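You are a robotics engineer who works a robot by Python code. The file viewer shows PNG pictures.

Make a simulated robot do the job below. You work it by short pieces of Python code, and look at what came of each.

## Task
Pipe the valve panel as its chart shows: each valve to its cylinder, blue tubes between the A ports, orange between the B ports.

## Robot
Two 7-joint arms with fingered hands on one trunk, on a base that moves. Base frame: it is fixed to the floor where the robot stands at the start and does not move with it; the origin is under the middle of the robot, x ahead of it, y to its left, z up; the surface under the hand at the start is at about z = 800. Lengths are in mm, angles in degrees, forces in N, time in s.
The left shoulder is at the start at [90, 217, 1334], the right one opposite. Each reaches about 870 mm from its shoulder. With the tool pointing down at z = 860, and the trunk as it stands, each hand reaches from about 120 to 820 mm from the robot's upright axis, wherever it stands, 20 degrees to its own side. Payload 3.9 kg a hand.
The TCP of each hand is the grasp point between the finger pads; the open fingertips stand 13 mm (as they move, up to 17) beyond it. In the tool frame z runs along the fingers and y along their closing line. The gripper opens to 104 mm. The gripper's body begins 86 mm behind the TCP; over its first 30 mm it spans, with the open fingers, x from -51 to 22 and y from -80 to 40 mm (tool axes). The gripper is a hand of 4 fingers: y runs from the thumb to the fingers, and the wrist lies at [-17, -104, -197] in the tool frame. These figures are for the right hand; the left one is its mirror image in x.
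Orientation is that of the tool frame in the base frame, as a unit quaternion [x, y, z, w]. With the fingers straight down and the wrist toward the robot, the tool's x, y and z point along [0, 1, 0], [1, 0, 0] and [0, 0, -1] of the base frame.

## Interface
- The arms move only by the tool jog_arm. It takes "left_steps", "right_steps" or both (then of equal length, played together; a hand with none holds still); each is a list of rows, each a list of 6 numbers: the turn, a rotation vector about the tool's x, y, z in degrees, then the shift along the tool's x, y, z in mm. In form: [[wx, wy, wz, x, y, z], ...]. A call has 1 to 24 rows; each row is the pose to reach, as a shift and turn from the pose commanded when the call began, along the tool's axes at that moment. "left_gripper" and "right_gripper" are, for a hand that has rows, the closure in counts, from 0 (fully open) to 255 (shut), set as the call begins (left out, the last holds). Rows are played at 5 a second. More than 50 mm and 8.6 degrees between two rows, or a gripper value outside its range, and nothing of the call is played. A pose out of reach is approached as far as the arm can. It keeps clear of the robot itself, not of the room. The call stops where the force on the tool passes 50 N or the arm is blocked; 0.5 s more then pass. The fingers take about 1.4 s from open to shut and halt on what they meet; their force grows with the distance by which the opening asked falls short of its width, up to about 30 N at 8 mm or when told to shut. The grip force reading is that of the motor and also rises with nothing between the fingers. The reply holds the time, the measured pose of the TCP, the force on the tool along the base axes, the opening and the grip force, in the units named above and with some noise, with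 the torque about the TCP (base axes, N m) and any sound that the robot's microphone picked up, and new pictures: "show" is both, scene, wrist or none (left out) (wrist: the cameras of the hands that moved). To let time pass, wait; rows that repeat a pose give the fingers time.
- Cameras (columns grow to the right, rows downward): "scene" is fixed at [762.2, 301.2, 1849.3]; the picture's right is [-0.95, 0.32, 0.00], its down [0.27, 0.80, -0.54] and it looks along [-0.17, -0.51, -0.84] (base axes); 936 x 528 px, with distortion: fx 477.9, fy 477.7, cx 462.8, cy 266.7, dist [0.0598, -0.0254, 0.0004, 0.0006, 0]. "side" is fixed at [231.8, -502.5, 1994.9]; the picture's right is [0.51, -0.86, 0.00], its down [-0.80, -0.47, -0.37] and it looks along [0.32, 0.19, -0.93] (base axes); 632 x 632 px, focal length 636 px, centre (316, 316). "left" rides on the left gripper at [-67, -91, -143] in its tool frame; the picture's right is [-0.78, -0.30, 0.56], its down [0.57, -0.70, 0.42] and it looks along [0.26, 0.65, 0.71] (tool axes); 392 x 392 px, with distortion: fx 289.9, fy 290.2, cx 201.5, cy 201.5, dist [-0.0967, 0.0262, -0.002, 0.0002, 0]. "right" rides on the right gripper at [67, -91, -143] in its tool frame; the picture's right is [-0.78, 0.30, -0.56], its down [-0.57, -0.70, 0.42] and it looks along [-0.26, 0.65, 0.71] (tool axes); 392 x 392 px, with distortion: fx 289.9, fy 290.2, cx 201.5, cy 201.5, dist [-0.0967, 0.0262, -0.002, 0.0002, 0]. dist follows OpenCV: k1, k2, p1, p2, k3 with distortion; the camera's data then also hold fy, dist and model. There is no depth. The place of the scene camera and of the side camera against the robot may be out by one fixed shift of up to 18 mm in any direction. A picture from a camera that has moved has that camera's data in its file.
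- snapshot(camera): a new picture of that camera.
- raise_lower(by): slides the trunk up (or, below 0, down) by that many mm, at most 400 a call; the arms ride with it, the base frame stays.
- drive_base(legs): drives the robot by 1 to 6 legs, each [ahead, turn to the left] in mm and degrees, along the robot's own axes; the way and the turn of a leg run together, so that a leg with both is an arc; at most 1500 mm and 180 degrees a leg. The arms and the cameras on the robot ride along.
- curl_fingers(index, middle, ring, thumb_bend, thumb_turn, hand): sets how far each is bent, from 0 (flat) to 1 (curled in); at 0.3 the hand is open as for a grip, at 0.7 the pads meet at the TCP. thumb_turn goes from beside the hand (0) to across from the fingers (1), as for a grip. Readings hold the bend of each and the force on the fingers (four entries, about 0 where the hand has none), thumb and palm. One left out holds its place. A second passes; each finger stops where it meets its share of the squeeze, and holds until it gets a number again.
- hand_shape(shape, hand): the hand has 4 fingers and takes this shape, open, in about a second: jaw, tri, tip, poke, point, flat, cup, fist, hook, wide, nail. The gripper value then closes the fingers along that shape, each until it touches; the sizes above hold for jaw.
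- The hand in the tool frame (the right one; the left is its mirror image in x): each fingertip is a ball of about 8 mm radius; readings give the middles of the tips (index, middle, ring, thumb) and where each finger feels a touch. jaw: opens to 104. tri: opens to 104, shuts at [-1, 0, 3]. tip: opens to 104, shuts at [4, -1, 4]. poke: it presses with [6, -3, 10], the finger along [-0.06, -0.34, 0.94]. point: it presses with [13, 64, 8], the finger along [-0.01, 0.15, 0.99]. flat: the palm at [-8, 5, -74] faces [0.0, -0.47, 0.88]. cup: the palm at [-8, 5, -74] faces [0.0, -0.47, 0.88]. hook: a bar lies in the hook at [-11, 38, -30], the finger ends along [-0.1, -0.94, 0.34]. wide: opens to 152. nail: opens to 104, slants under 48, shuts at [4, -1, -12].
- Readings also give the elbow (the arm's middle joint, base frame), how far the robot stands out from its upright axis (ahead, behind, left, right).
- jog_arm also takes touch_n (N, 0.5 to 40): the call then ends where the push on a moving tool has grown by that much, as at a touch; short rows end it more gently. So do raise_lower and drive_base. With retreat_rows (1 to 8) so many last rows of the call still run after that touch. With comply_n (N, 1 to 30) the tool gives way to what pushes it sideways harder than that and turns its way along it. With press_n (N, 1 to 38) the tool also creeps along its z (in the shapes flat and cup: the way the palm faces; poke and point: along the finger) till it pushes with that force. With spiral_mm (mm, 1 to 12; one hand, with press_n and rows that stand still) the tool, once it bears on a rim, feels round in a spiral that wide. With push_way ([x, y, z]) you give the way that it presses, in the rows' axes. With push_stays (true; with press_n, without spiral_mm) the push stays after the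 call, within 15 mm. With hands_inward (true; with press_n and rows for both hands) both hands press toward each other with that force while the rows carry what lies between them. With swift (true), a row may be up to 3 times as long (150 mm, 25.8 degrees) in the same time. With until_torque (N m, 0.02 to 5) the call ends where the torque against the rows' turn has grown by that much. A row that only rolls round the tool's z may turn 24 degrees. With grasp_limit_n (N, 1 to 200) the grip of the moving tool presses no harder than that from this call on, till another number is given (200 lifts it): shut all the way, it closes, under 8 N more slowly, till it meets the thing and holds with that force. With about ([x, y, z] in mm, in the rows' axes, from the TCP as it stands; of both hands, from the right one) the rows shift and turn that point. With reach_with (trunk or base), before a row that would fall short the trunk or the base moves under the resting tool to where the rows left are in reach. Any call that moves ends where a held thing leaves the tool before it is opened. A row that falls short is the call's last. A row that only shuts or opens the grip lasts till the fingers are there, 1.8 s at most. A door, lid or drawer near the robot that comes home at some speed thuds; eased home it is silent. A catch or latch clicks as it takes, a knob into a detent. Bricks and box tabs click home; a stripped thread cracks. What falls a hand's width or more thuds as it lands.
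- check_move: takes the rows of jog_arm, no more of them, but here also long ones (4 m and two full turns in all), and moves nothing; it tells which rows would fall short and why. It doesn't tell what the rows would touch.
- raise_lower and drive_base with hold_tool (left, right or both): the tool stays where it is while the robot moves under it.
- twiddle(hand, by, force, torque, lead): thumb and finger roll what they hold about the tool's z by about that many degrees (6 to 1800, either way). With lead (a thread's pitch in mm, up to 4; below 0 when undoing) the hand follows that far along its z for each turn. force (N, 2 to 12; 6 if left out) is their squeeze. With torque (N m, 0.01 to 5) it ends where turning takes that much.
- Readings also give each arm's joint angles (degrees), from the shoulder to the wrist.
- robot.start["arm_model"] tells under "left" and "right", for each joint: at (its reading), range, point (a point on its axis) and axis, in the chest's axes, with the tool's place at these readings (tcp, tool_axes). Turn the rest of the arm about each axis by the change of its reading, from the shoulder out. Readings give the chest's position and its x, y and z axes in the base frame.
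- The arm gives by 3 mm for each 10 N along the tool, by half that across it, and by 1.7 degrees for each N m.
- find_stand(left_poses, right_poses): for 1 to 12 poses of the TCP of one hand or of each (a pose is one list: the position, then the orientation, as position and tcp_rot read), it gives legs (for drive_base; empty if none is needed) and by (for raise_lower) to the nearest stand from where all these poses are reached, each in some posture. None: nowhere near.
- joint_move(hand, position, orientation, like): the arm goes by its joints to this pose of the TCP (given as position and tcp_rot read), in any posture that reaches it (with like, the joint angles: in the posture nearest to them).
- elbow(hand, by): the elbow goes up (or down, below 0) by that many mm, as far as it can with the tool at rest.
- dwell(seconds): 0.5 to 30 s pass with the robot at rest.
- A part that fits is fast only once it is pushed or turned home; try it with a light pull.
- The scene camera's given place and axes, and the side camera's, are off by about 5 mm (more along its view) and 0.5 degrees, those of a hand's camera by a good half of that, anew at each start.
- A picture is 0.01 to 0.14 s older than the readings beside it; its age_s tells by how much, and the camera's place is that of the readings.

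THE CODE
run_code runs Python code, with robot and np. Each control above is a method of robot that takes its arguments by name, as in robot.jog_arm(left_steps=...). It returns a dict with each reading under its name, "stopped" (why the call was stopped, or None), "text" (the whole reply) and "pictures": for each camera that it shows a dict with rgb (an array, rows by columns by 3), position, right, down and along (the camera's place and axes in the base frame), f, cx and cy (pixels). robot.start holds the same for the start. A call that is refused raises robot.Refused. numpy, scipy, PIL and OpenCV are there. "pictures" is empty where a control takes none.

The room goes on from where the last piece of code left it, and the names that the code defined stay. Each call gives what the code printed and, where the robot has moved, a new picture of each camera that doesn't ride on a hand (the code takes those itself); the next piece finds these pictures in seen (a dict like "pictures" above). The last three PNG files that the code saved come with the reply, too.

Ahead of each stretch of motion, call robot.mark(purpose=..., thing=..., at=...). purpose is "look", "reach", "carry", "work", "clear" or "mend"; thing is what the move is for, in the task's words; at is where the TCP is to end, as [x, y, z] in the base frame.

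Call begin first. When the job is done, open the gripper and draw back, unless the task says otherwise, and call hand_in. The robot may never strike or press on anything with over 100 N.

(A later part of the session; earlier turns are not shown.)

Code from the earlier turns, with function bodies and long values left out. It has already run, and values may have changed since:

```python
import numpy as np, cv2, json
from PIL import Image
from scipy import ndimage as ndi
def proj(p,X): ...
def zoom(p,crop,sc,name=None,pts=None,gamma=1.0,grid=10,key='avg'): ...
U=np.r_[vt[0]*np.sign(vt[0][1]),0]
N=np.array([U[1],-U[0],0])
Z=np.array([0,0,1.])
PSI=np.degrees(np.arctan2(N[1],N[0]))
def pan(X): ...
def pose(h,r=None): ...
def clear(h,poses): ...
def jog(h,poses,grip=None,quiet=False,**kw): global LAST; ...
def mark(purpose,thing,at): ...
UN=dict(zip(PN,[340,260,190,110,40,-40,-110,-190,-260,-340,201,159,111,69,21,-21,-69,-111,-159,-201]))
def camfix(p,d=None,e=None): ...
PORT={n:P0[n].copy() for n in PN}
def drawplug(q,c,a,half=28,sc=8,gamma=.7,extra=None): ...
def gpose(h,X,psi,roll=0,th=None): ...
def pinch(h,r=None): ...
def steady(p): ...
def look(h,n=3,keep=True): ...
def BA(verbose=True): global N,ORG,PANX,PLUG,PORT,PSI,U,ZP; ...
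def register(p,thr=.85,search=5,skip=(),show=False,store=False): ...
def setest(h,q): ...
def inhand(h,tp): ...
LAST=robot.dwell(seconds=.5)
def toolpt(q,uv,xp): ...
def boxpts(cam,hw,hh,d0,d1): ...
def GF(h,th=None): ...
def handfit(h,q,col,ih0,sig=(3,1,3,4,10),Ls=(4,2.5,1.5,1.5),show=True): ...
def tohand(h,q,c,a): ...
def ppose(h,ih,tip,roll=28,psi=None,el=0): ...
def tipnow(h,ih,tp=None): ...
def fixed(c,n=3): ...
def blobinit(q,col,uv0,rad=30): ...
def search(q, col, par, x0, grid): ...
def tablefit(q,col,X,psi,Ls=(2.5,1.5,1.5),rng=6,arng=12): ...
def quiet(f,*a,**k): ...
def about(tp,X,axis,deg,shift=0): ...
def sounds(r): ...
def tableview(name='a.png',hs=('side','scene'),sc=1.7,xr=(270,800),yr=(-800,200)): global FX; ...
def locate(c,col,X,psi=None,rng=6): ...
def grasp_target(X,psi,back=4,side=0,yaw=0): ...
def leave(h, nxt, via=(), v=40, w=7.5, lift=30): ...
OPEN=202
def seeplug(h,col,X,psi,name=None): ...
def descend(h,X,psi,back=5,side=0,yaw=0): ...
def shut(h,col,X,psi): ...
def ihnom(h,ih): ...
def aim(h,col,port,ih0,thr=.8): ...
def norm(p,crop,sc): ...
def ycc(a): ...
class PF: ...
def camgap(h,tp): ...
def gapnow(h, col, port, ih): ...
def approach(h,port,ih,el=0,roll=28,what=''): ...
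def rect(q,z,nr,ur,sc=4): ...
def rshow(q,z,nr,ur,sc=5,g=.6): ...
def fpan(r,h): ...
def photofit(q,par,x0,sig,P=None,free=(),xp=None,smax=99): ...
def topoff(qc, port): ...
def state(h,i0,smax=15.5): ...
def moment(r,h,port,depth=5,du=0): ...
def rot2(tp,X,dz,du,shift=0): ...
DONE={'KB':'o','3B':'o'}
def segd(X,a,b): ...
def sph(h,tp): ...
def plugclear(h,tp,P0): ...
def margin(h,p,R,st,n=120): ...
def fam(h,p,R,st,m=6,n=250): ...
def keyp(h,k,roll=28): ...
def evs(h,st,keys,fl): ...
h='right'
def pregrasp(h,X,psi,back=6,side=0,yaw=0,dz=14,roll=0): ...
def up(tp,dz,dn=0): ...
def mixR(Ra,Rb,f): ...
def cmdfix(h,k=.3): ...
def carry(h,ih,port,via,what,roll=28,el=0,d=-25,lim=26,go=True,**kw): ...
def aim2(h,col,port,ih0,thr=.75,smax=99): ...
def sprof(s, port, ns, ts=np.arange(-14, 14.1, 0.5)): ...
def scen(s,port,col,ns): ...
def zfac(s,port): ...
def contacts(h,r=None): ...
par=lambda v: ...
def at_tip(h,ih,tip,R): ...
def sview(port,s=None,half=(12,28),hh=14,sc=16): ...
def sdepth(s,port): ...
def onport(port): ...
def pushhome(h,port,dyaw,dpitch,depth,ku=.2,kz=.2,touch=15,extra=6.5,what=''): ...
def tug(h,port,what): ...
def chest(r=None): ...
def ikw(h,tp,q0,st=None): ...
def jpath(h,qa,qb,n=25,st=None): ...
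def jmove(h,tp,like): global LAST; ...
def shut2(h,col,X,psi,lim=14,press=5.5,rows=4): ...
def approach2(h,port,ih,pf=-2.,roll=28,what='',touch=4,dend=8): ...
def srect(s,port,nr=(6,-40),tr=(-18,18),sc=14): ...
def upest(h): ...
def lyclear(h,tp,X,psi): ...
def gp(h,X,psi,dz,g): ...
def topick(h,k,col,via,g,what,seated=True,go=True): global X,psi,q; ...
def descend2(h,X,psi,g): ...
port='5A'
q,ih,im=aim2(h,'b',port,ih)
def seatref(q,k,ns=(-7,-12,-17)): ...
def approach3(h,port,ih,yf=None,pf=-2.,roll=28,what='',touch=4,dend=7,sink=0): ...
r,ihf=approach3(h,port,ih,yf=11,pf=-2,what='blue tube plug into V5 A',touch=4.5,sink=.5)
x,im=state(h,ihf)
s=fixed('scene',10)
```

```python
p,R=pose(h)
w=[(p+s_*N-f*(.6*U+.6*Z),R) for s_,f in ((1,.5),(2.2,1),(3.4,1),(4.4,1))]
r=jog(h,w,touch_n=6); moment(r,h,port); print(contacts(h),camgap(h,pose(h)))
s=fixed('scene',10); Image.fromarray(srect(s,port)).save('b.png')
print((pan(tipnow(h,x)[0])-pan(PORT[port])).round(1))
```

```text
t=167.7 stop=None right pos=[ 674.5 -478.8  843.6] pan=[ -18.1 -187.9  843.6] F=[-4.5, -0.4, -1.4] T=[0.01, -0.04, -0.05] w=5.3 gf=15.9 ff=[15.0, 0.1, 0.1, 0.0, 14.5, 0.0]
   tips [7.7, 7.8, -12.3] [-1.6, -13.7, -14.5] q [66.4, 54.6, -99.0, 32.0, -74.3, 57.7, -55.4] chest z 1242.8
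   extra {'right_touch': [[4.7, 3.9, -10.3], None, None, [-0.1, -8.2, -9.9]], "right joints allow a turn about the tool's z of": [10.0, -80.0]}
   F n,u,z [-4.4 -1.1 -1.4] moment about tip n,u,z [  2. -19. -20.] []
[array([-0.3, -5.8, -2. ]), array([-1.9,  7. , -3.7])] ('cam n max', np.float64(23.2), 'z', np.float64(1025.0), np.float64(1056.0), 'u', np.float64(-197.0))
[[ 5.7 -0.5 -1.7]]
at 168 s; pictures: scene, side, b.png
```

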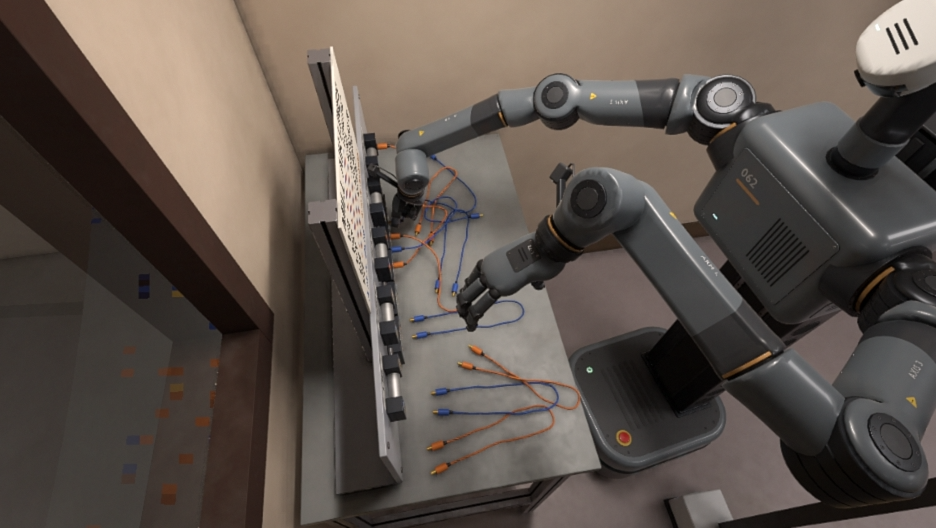

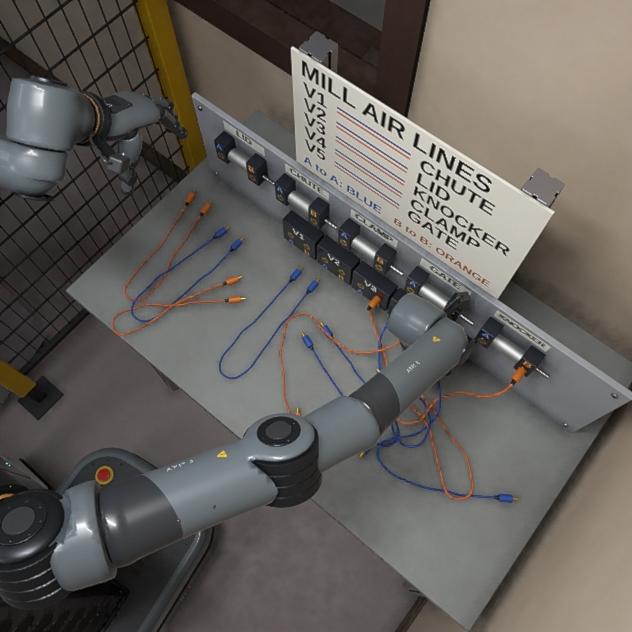

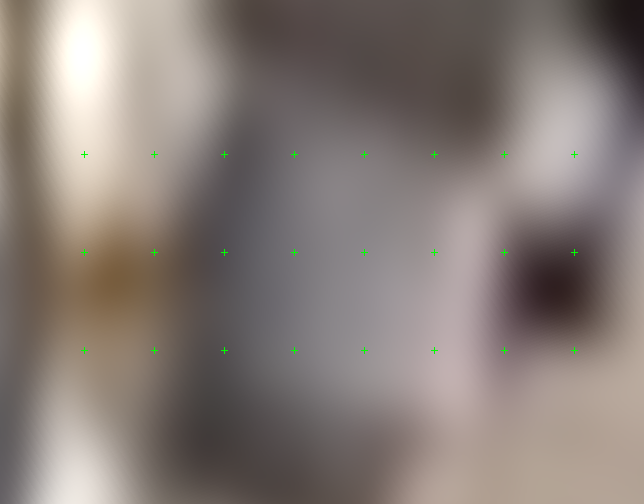

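```python
tp=pose(h); g_=pinch(h)+1*U
w=[rot2(tp,g_,0,-a_,-.8*Z*min(1,a_/6)) for a_ in (2.5,5,7,6.2)]
r=jog(h,w); moment(r,h,port); print(contacts(h),camgap(h,pose(h)))
x[4]-=5; x[3]-=2.5; x[2]=.7*upest(h)
x,im=state(h,x); Image.fromarray(im).save('a.png')
s=fixed('scene',10); Image.fromarray(srect(s,port)).save('b.png')
```

```text
t=169.0 stop=None right pos=[ 676.1 -480.3  843.4] pan=[ -16.3 -189.1  843.4] F=[-6.1, -0.5, -2.2] T=[0.04, 0.01, -0.04] w=5.3 gf=15.9 ff=[16.0, 0.0, 0.0, 0.0, 15.8, 0.0]
   tips [7.7, 7.8, -12.3] [-3.2, -13.0, -14.0] q [66.4, 59.5, -99.9, 41.6, -78.0, 49.2, -48.2] chest z 1243.6
   extra {'right_touch': [[5.3, 3.3, -10.2], None, None, [0.4, -7.9, -10.2]], "right joints allow a turn about the tool's z of": [20.0, -70.0]}
   F n,u,z [-6.  -1.4 -2.2] moment about tip n,u,z [ 21.  40. -10.] []
[array([ 0.4, -5.4, -1.9]), array([-1.7,  6.6, -3.2])] ('cam n max', np.float64(1.8), 'z', np.float64(1028.0), np.float64(1057.0), 'u', np.float64(-198.0))
   fit [-0.12  1.42 -1.79  9.87 -6.8 ] 1.9 axis [0.9 1.6] [[ 4.3 -1.3 -0.9]] 1.8
at 169 s; pictures: scene, side, a.png, b.png
```

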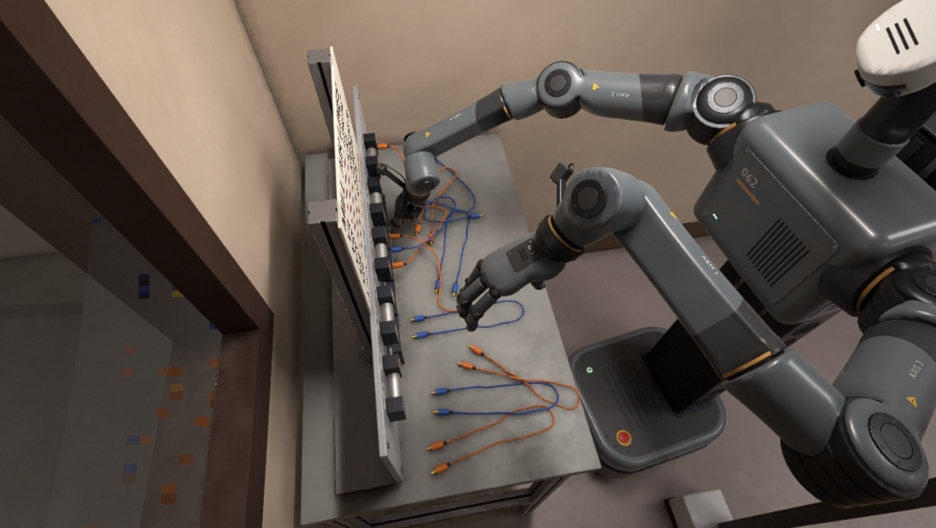

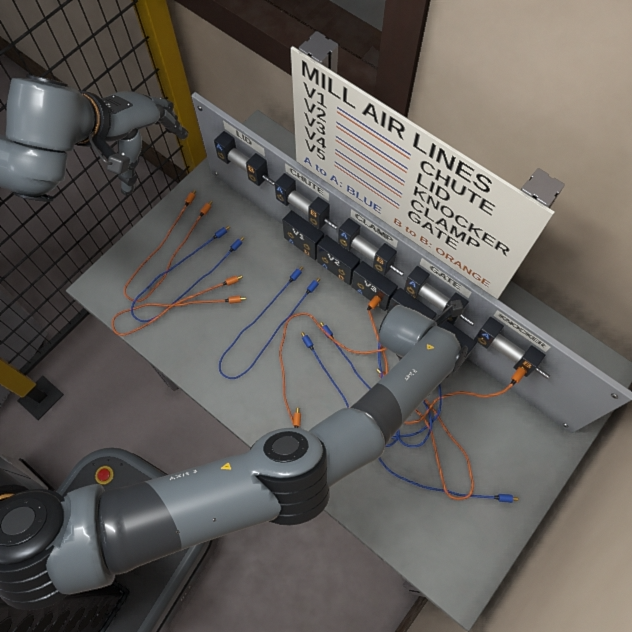

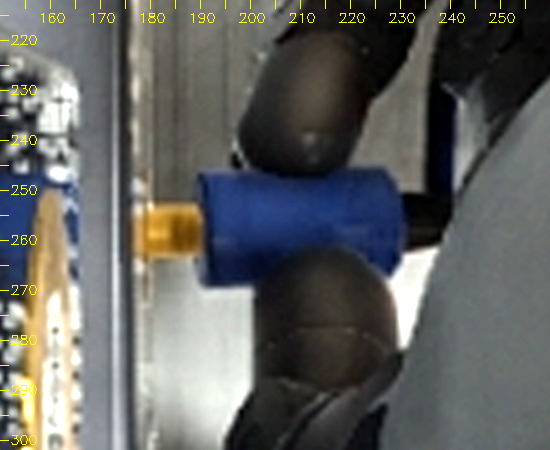

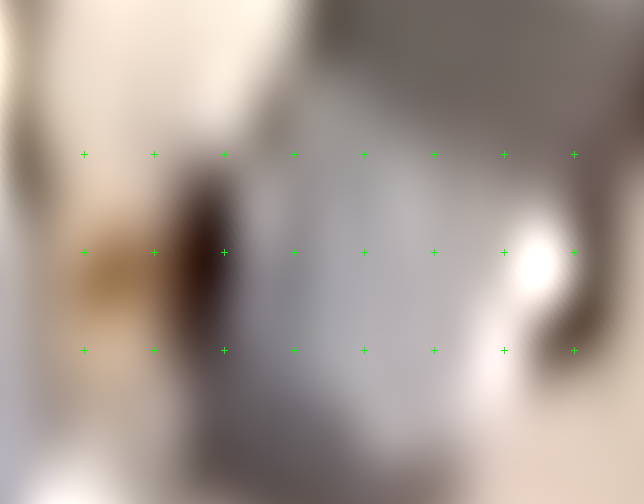

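```python
tp=pose(h); g_=pinch(h)
ss=[.1,.3,.7,1.7,3,4.3,5.6,6.9,8.2,9.5,10.8,12.1,13.4]
w=[rot2(tp,g_,-2*min(1,s_/5),2*min(1,(i+1)/3),s_*N+min(s_,8)*(.2*U+.18*Z)) for i,s_ in enumerate(ss)]
mark('work','blue tube plug into V5 A',tp[0]+6.4*N)
r=jog(h,w,grip=255,grasp_limit_n=30,touch_n=13); moment(r,h,port,depth=8); print(contacts(h),camgap(h,pose(h)))
V=look(h,2,keep=False); Image.fromarray(norm(V,(150,212,270,342),5)).save('a.png')
s=fixed('scene',10); Image.fromarray(srect(s,port)).save('b.png')
```

```text
t=172.0 stop=stopped in row 13 (right hand): the force on the tool changed by as much as was asked; the commanded pose now lies on the row's line, as far along as the tool got right pos=[ 681.5 -482.   843.9] pan=[ -10.7 -190.   843.9] F=[-2.7, -2.0, 0.6] T=[-0.01, -0.03, -0.09] w=1.5 gf=29.9 ff=[31.6, 0.1, 0.0, 0.0, 31.4, 0.1]
   tips [7.7, 9.2, -11.6] [-7.0, -9.6, -14.3] q [66.3, 56.1, -99.3, 35.3, -76.4, 53.3, -49.9] chest z 1243.6
   extra {'right_touch': [[5.3, 3.4, -9.5], None, None, [-4.3, -4.9, -11.8]], "right joints allow a turn about the tool's z of": [20.0, -70.0], 'stopped in row 13 (right hand)': "the force on the tool changed by as much as was asked; the commanded pose now lies on the row's line, as far along as the tool got"}
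   F n,u,z [-2.4 -2.4  0.6] moment about tip n,u,z [-33.   7. -48.] []
[array([ 0.6, -5.5, -2.5]), array([-7.1,  4.7, -3.9])] ('cam n max', np.float64(15.6), 'z', np.float64(1028.0), np.float64(1057.0), 'u', np.float64(-199.0))
at 172 s; pictures: scene, side, a.png, b.png
```

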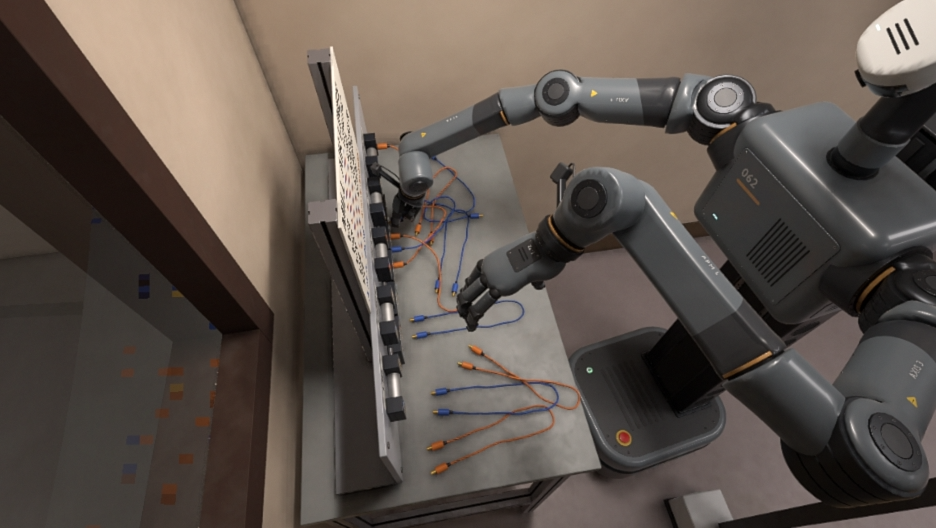

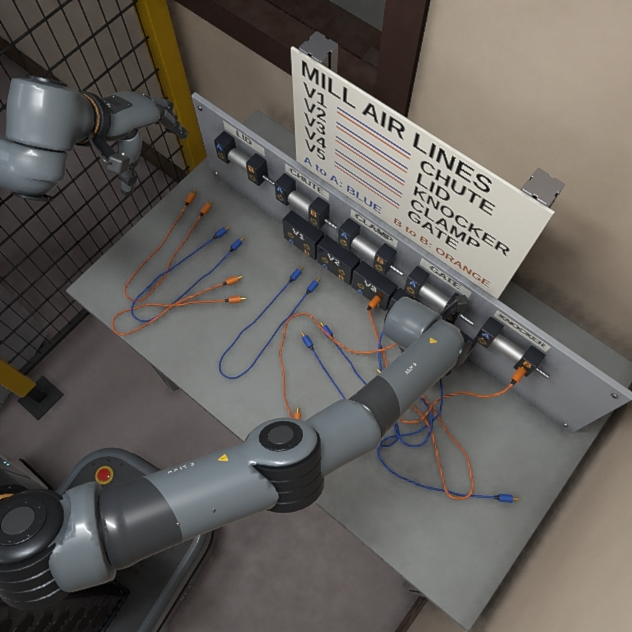

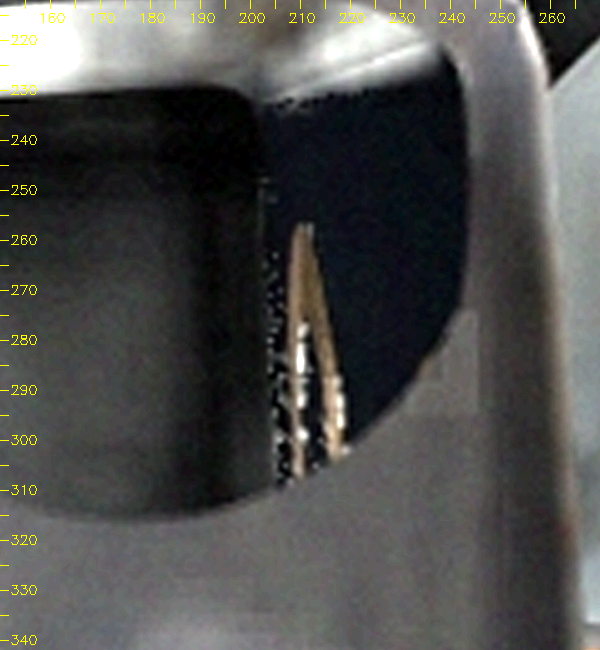

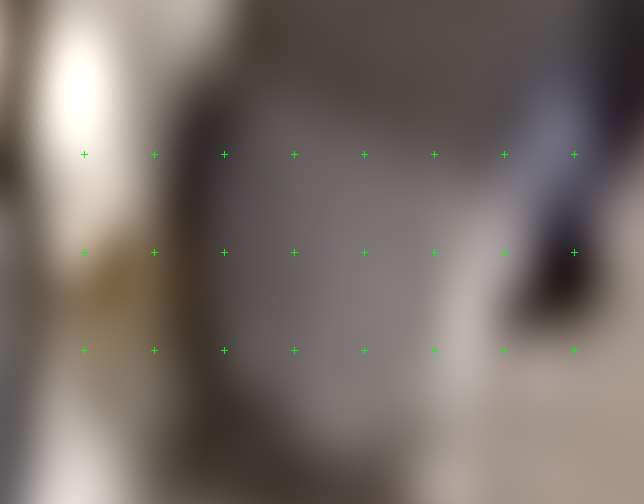

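```python
def reopen(h,port,ihn,depth=4,el=3,what=''):
    p,R=pose(h); tgt=ppose(h,ihn,PORT[port]+depth*N,28,PSI,el); print(camgap(h,tgt),clear(h,[tgt]),(pan(tgt[0])-pan(p)).round(1))
    cmdfix(h,.2); mark('mend',what,tgt[0])
    r=jog(h,[(p,R),(p,R),(p,R),(.5*(p+tgt[0]),mixR(R,tgt[1],.5)),tgt],grip=OPEN)
    V=look(h,3,keep=False); q=register(V,thr=.7); setest(h,q)
    xx,pf,P,rms=photofit(q,onport(port),[depth,0,3,0,0],[3,10,10,1,.3],smax=16); print('  depth,yaw,pitch,du,dz',xx.round(2),round(rms,1))
    c_,a_=onport(port)(xx); ih=tohand(h,q,c_,a_); print('  in hand',ih.round(1))
    Image.fromarray(np.hstack([drawplug(q,c_,a_,half=45,sc=6,gamma=.55),cv2.resize(q['rgb'],(540,540))])).save('a.png'); return xx,ih
xx,ih=reopen(h,port,np.array([5.5,1.5,1,9,-4.]),what='new grip on the blue plug at V5 A')
```

```text
('cam n max', np.float64(-1.4), 'z', np.float64(1025.0), np.float64(1054.0), 'u', np.float64(-192.0)) ('table', (np.float64(32.6), 0, 1), 'panel', (np.float64(10.7), 0, 5)) [[-11.4   5.9  -3.6]]
t=175.3 stop=None right pos=[ 670.  -473.   840.1] pan=[ -23.4 -182.8  840.1] F=[0.3, -0.5, 0.0] T=[0.01, 0.01, -0.05] w=22.8 gf=0.0 ff=[0.0, 0.1, 0.0, 0.0, 0.0, 0.0]
   tips [8.8, 18.1, -11.8] [1.2, -20.2, -12.8] q [66.5, 60.3, -100.0, 43.7, -78.9, 49.5, -48.0] chest z 1242.8
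   extra {"right joints allow a turn about the tool's z of": [30.0, -70.0]}
  no rings
  depth,yaw,pitch,du,dz [ 4.09  0.52  2.68 -1.95 -0.01] 1.5
  in hand [ 6.2 -1.3  3.1  9.3 -4.3]
at 175 s; pictures: scene, side, a.png
```

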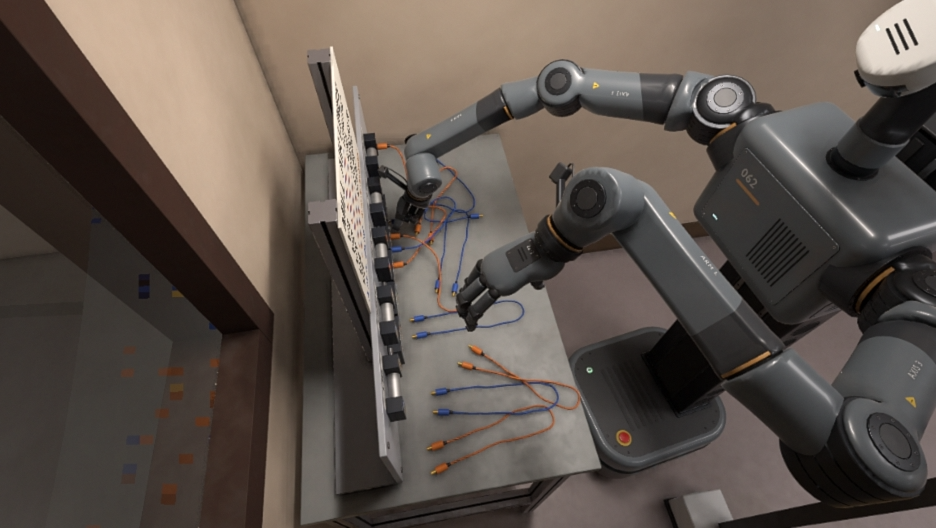

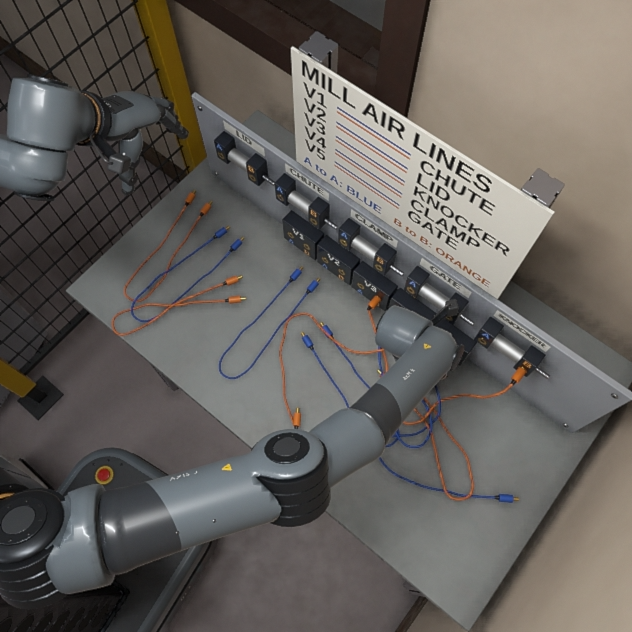

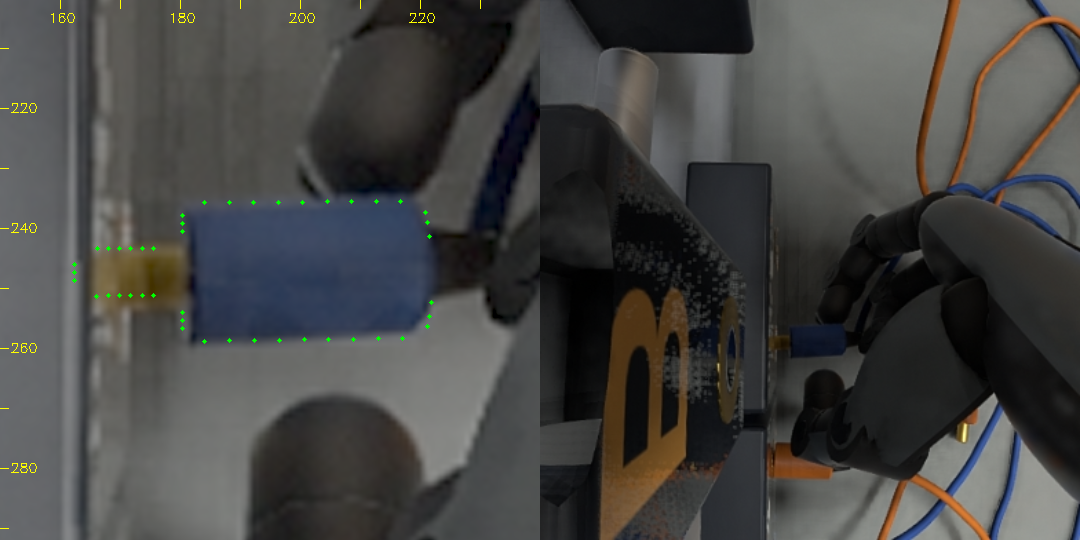

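```python
p,R=pose(h)
r=jog(h,[(p+.7*N+.6*Z,R)]*4,grip=255,grasp_limit_n=30); moment(r,h,port); print(contacts(h))
x,im=state(h,np.array([5.5,1.5,upest(h),9,-4]),smax=16); Image.fromarray(im).save('a.png')
```

```text
t=177.9 stop=None right pos=[ 672.5 -473.   839.5] pan=[ -20.9 -182.4  839.5] F=[1.1, -1.1, -0.6] T=[0.05, 0.05, -0.02] w=9.5 gf=19.8 ff=[14.9, 0.1, 0.0, 0.0, 13.7, 0.1]
   tips [8.4, 11.8, -13.0] [0.1, -10.0, -13.5] q [66.5, 60.2, -99.8, 43.1, -78.6, 49.7, -48.5] chest z 1242.8
   extra {'left_mean force': [-0.04, 0.3, -0.1], 'right_mean force': [1.11, -0.72, 0.05], 'right_touch': [[7.0, 7.9, -12.9], None, None, [1.7, -4.4, -15.2]], "right joints allow a turn about the tool's z of": [30.0, -70.0]}
   F n,u,z [ 1.2 -0.5  0. ] moment about tip n,u,z [ 34.  39. -14.] []
[array([ -0.2, -10.2,   1. ]), array([-3.3,  3. ,  1.7])]
   fit [ 5.05 -0.6   1.35 10.42 -6.48] 1.7 axis [2.4 1.1] [[ 5.1 -0.4 -2.3]] 1.7
at 178 s; pictures: scene, side, a.png
```

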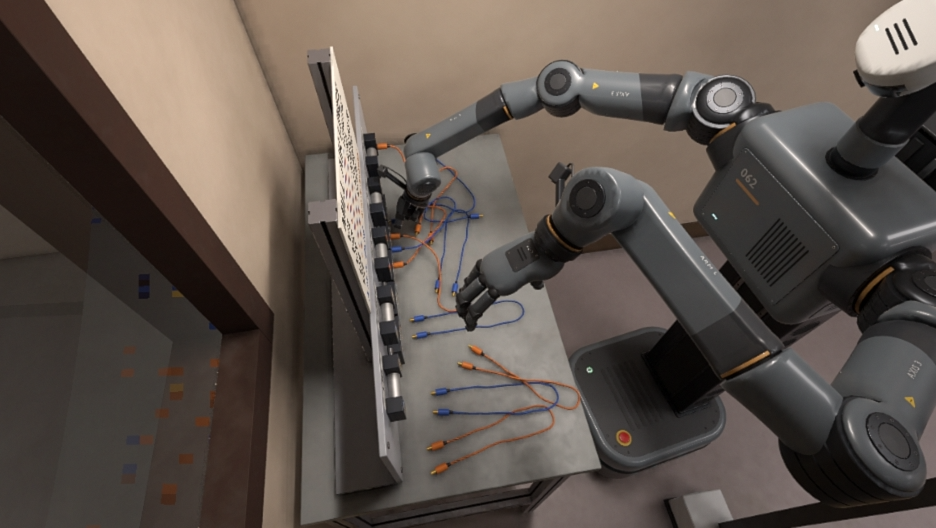

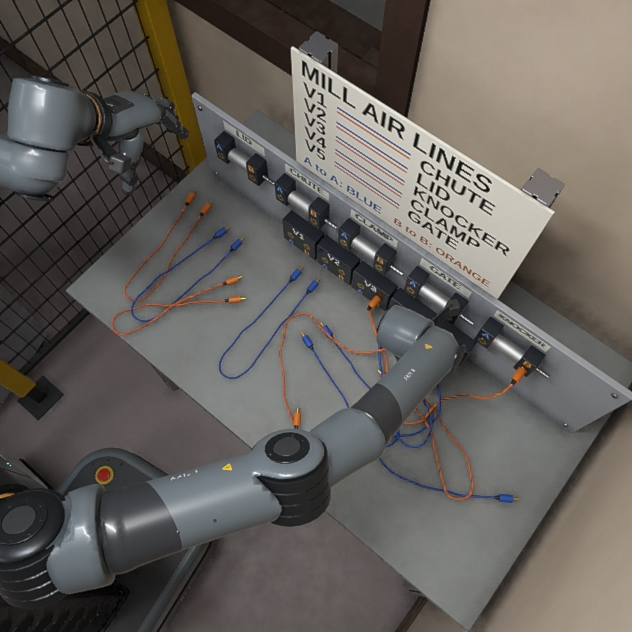

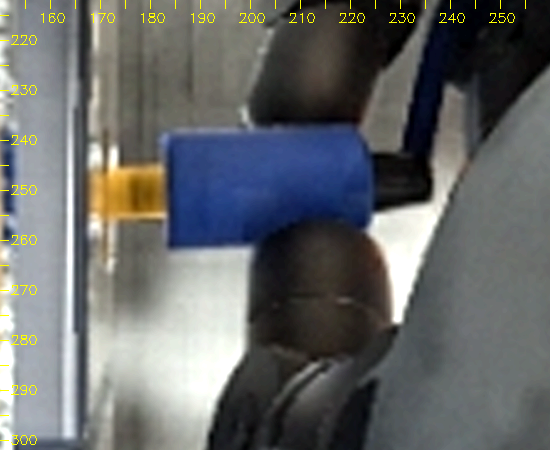

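```python
tp=pose(h); X0=PORT[port]+2*N
ss=[.1,.4,1,2,3,4.2,5.4]
w=[rot2(tp,X0,-5.5*min(1,(i+1)/3),2.5*min(1,(i+1)/3),s_*N+max(0,s_-1)*(.3*U+.15*Z)) for i,s_ in enumerate(ss)]
mark('work','blue tube plug into V5 A',tp[0]+7*N)
r=jog(h,w+[w[-1]]); moment(r,h,port,depth=3); print(contacts(h),camgap(h,pose(h)))
x,im=state(h,x,smax=15); Image.fromarray(im).save('a.png')
```

```text
t=180.0 stop=None right pos=[ 678.6 -470.   841.4] pan=[ -15.4 -178.5  841.4] F=[-1.3, 0.6, 0.2] T=[0.05, 0.0, 0.0] w=0.0 gf=15.1 ff=[0.0, 0.0, 0.1, 0.0, 0.0, 0.0]
   tips [8.0, 7.8, -11.6] [-0.3, -3.0, -14.3] q [67.0, 56.2, -99.8, 37.4, -77.4, 54.3, -45.9] chest z 1242.8
   extra {"right joints allow a turn about the tool's z of": [20.0, -70.0]}
   F n,u,z [-1.4  0.4  0.2] moment about tip n,u,z [57. 31.  7.] []
None ('cam n max', np.float64(14.0), 'z', np.float64(1025.0), np.float64(1055.0), 'u', np.float64(-189.0))
   fit [ 4.24 -0.97  1.35 16.51  0.52] 1.2 axis [-0.5  8. ] [[8.8 2.7 1.3]] 14.0
at 180 s; pictures: scene, side, a.png
```

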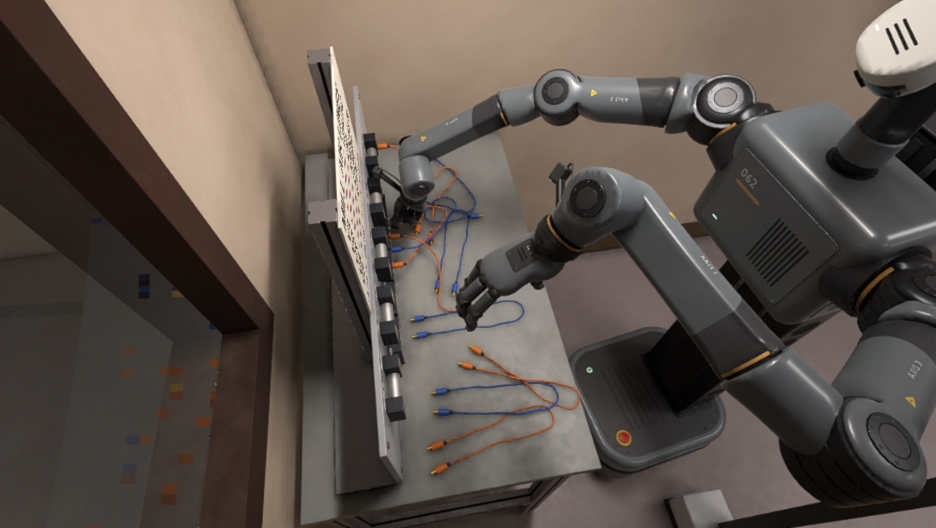

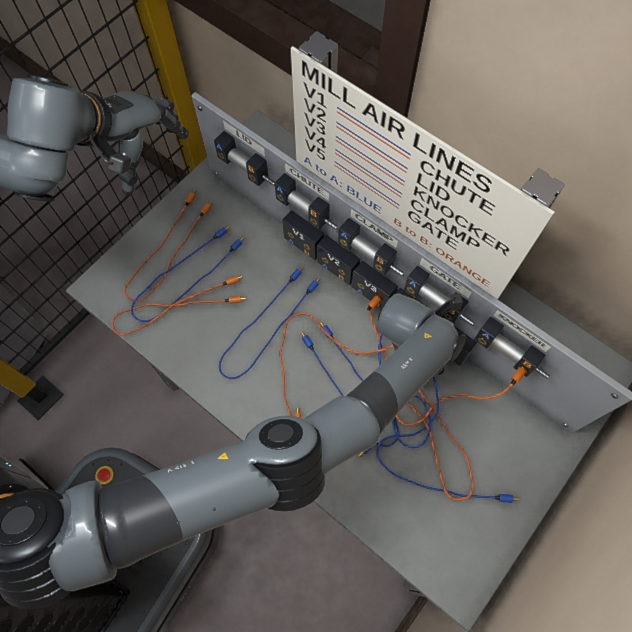

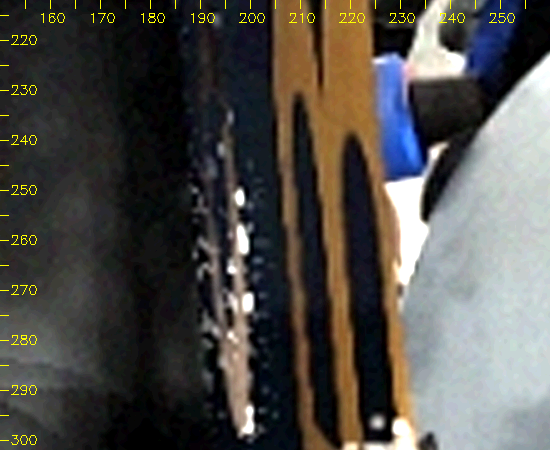

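```python
V=look(h,4,keep=False); qc=camfix(V); qc['tp']=V['tcp']
Image.fromarray(zoom(qc,(150,150,310,330),5,gamma=.5,pts=proj(qc,np.array([PORT[port]-d*N for d in(0,7,30.6,37.6)])))).save('a.png')
s=fixed('scene',16); Image.fromarray(srect(s,port,nr=(10,-70),tr=(-40,30),sc=10)).save('b.png')
sd=fixed('side',8); u0=proj(sd,PORT[port])[0]; Image.fromarray(zoom(sd,(int(u0[0])-60,int(u0[1])-40,int(u0[0])+50,int(u0[1])+90),7,gamma=.6)).save('c.png')
print(LAST['text'])
```

```text
t: 180.0
left_position: [586.7, -5.9, 1216.7]
left_tcp_rot: [0.706, 0.708, 0.001, -0.001]
left_ft_force: [-0.2, 0.2, -0.1]
left_wrist_torque: [-0.01, 0.04, -0.04]
left_gripper_width: 103.6
left_grip_force: 0.1
left_shape: jaw
left_bend: [0.3, 0.3, 0.3, 0.3, 0.98]
left_finger forces: [0.1, 0.0, 0.0, 0.0, 0.0, 0.0]
left_fingertips: [[-12.6, 59.3, 3.6], [11.6, 59.9, 4.4], [34.8, 60.1, 0.6], [0.3, -60.2, 1.1]]
left_joint angles: [93.7, 48.1, -65.6, 107.6, 68.4, -90.0, 78.5]
left_elbow: [353.0, 327.5, 1329.3]
right_position: [678.6, -470.0, 841.4]
right_tcp_rot: [0.888, -0.345, 0.226, -0.204]
right_ft_force: [-1.3, 0.6, 0.2]
right_wrist_torque: [0.05, 0.0, 0.0]
right_gripper_width: 0.0
right_grip_force: 15.1
right_shape: nail
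right_bend: [0.75, 0.96, 0.98, 0.6, 1.0]
right_finger forces: [0.0, 0.0, 0.1, 0.0, 0.0, 0.0]
right_fingertips: [[8.0, 7.8, -11.6], [-10.9, -2.8, -50.8], [-29.5, -7.1, -57.5], [-0.3, -3.0, -14.3]]
right_joint angles: [67.0, 56.2, -99.8, 37.4, -77.4, 54.3, -45.9]
right_elbow: [311.9, -398.4, 1205.1]
right joints allow a turn about the tool's z of: [20.0, -70.0]
trunk travel left (down, up): [-696.0, 244.0]
robot x, y, heading: [2.9, 2.1, -0.0]
stands out: [709.0, 235.0, 388.0, 534.0]
chest position: [-0.5, 0.1, 1242.8]
chest axes: [[1.0, 0.0001, -0.0002], [-0.0001, 1.0, 0.0002], [0.0002, -0.0002, 1.0]]
at 180 s; pictures: a.png, b.png, c.png
```

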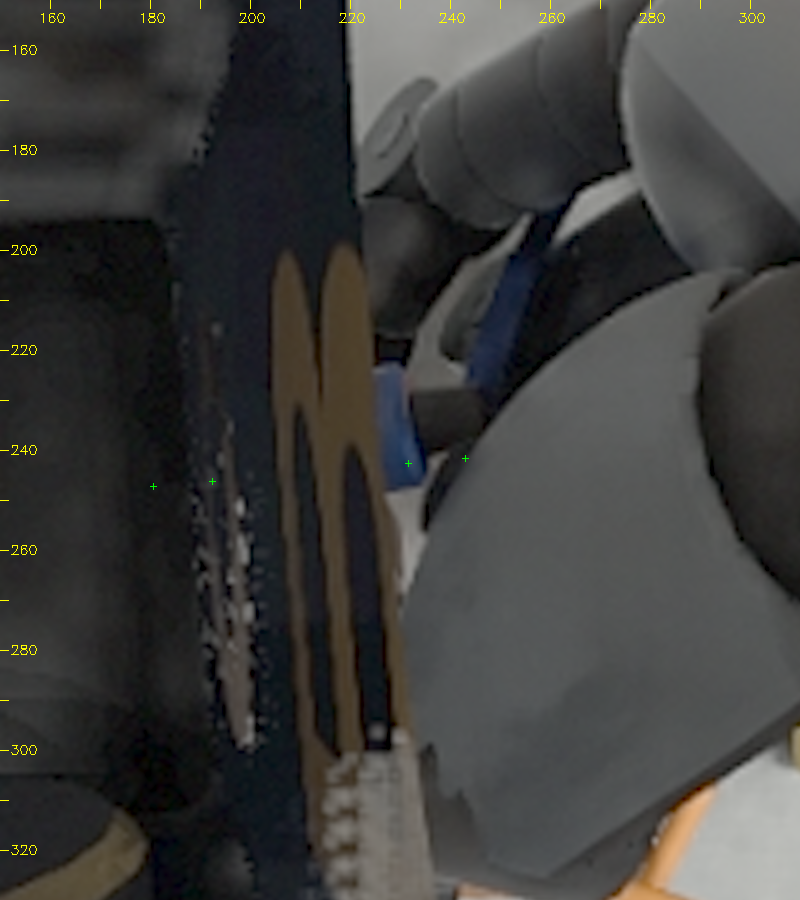

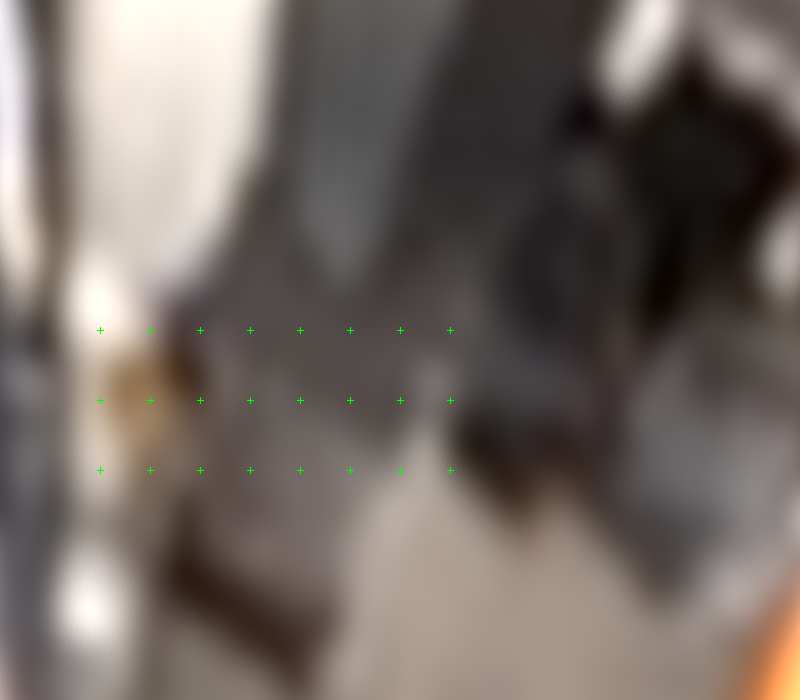

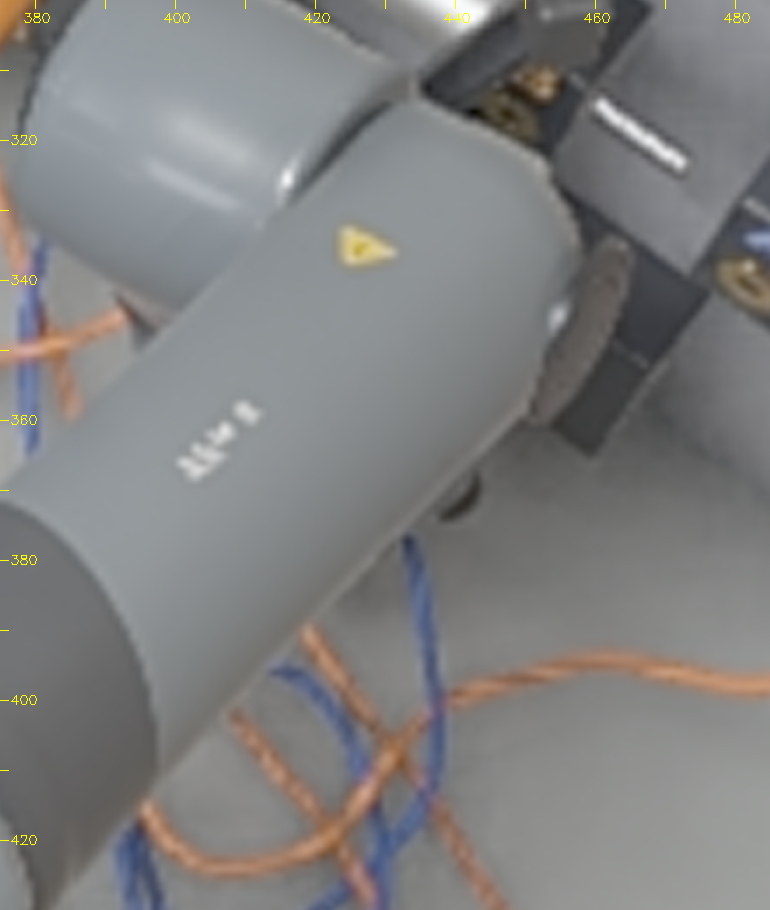

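```python
tp=pose(h); g_=pinch(h)
w=[rot2(tp,g_,0,-5*f,-6.5*f*Z+dn*N+1.5*f*U) for f,dn in ((.2,.2),(.45,.6),(.7,1.2),(.9,1.8),(1,2.2))]
print(camgap(h,w[-1]),clear(h,w))
mark('mend','blue plug back into V5 A',w[-1][0])
r=jog(h,w); moment(r,h,port,depth=3)
def pv(port,depth=3.7,name='a.png',box=(150,170,290,320)):
    V=look(h,3,keep=False); qc=camfix(V); qc['tp']=V['tcp']
    Image.fromarray(zoom(qc,box,6,gamma=.5,pts=proj(qc,np.array([PORT[port]-d*N for d in(0,10.7-depth,34.3-depth,41.3-depth)])))).save(name); return qc
qc=pv(port)
s=fixed('scene',10); Image.fromarray(srect(s,port,nr=(10,-70),tr=(-40,30),sc=10)).save('b.png')
```

```text
('cam n max', np.float64(-1.1), 'z', np.float64(1019.0), np.float64(1048.0), 'u', np.float64(-187.0)) ('table', (np.float64(25.8), 4, 1), 'panel', (np.float64(0.3), 0, 5))
t=181.2 stop=stopped in row 4 (right hand): the held thing left the tool; the commanded pose is now the measured one right pos=[ 680.3 -470.1  837.6] pan=[ -13.7 -178.4  837.6] F=[0.2, -0.4, -0.6] T=[0.01, -0.02, -0.02] w=0.0 gf=24.2 ff=[0.0, 0.0, 0.1, 0.1, 0.0, 0.1]
   tips [7.6, 4.0, -13.1] [-2.2, -0.1, -16.0] q [66.9, 57.0, -100.3, 39.7, -78.9, 51.4, -43.1] chest z 1242.8
   extra {"right joints allow a turn about the tool's z of": [20.0, -70.0], 'stopped in row 4 (right hand)': 'the held thing left the tool; the commanded pose is now the measured one'}
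   F n,u,z [ 0.3 -0.4 -0.6] moment about tip n,u,z [  0. -33. -17.] []
at 181 s; pictures: scene, side, a.png, b.png
```

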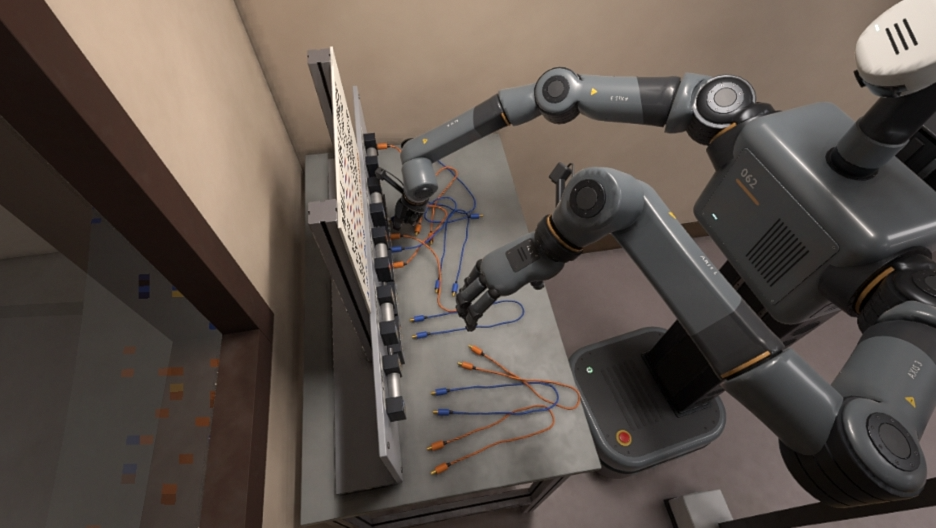

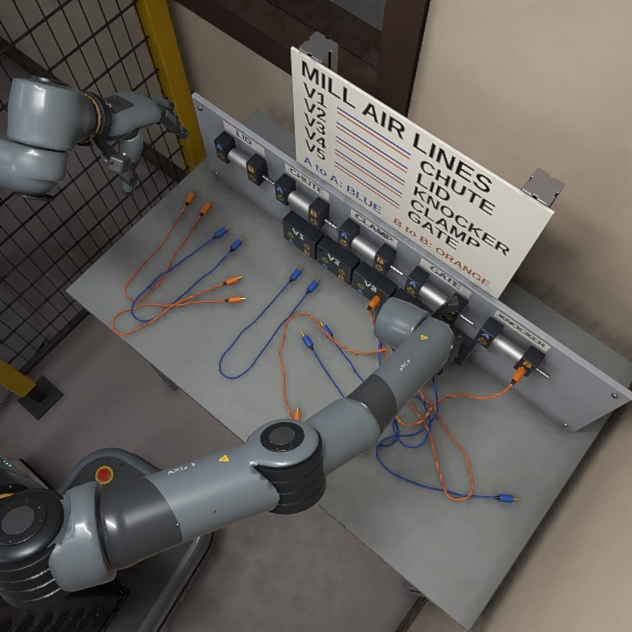

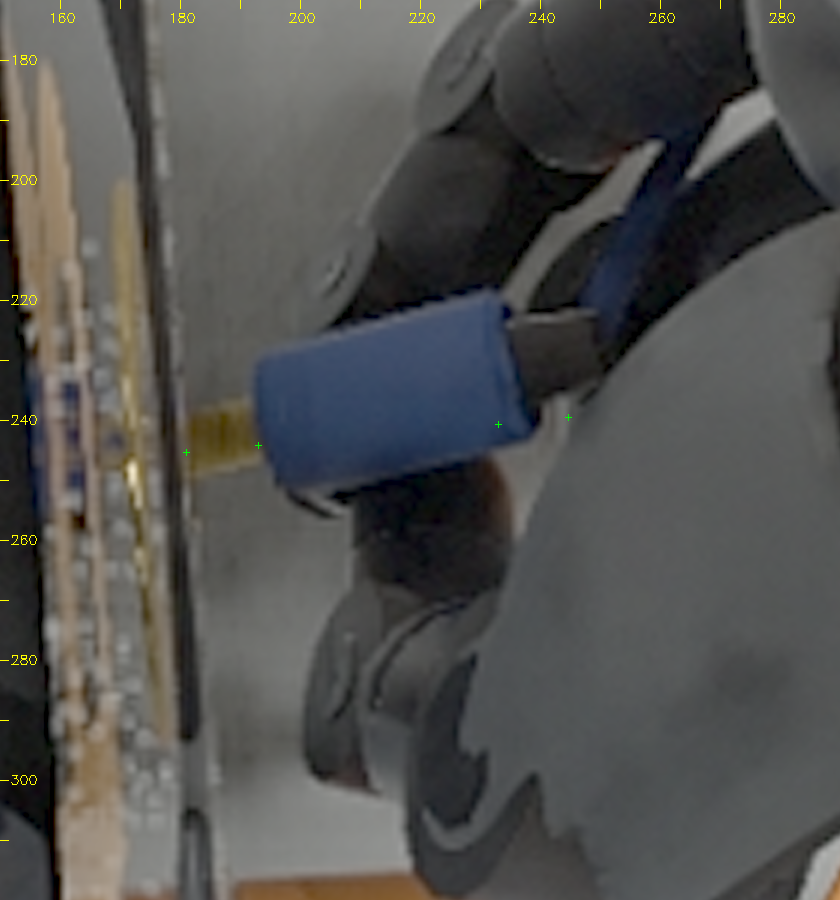

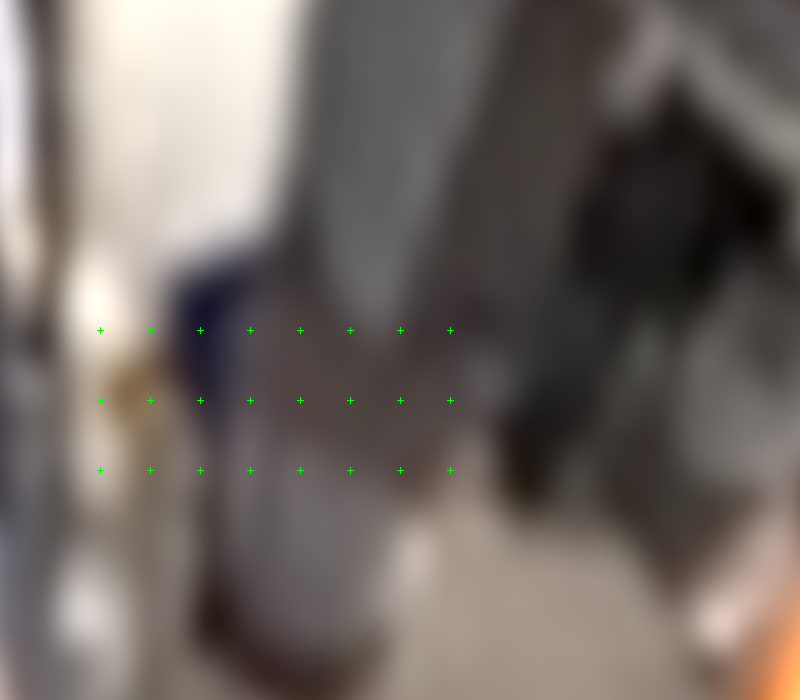

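```python
def fitport(qc,port,x0,smax=16):
    xx,pf,P,rms=photofit(qc,onport(port),x0,[3,15,15,1,.5],smax=smax); c_,a_=onport(port)(xx)
    print('  depth,yaw,pitch,du,dz',xx.round(2),round(rms,1),'in hand',tohand(h,qc,c_,a_).round(1)); return xx
xx=fitport(qc,port,[3,9,-15,0,0])
tp=pose(h)
w=[(tp[0]-6*f*Z+dn*N+1.5*f*U,tp[1]) for f,dn in ((.2,.1),(.45,.3),(.7,.6),(.9,.9),(1,1.2))]
r=jog(h,w); moment(r,h,port,depth=3)
qc=pv(port); xx=fitport(qc,port,[3,7,-6,0,0])
s=fixed('scene',10); Image.fromarray(srect(s,port,nr=(10,-70),tr=(-40,30),sc=10)).save('b.png')
```

```text
depth,yaw,pitch,du,dz [  1.33   6.58 -19.59  -0.59   0.04] 2.5 in hand [ -0.6  -2.4  15.5   8.3 -29.3]
t=182.6 stop=None right pos=[ 680.3 -469.7  832.9] pan=[ -13.7 -178.   832.9] F=[-0.1, 0.0, -0.5] T=[0.03, -0.02, 0.0] w=0.0 gf=30.1 ff=[0.0, 0.1, 0.0, 0.0, 0.0, 0.0]
   tips [7.4, -4.0, -15.9] [-2.1, 7.1, -18.2] q [66.3, 56.0, -100.2, 38.4, -78.6, 51.1, -43.6] chest z 1242.8
   extra {"right joints allow a turn about the tool's z of": [20.0, -70.0]}
   F n,u,z [-0.1 -0.  -0.5] moment about tip n,u,z [ 27. -21.   1.] []
  depth,yaw,pitch,du,dz [  1.17   4.81 -14.63  -0.81  -0.03] 2.0 in hand [ -1.4  -0.5  18.8   9.5 -24.1]
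at 186 s; pictures: scene, side, a.png, b.png
```

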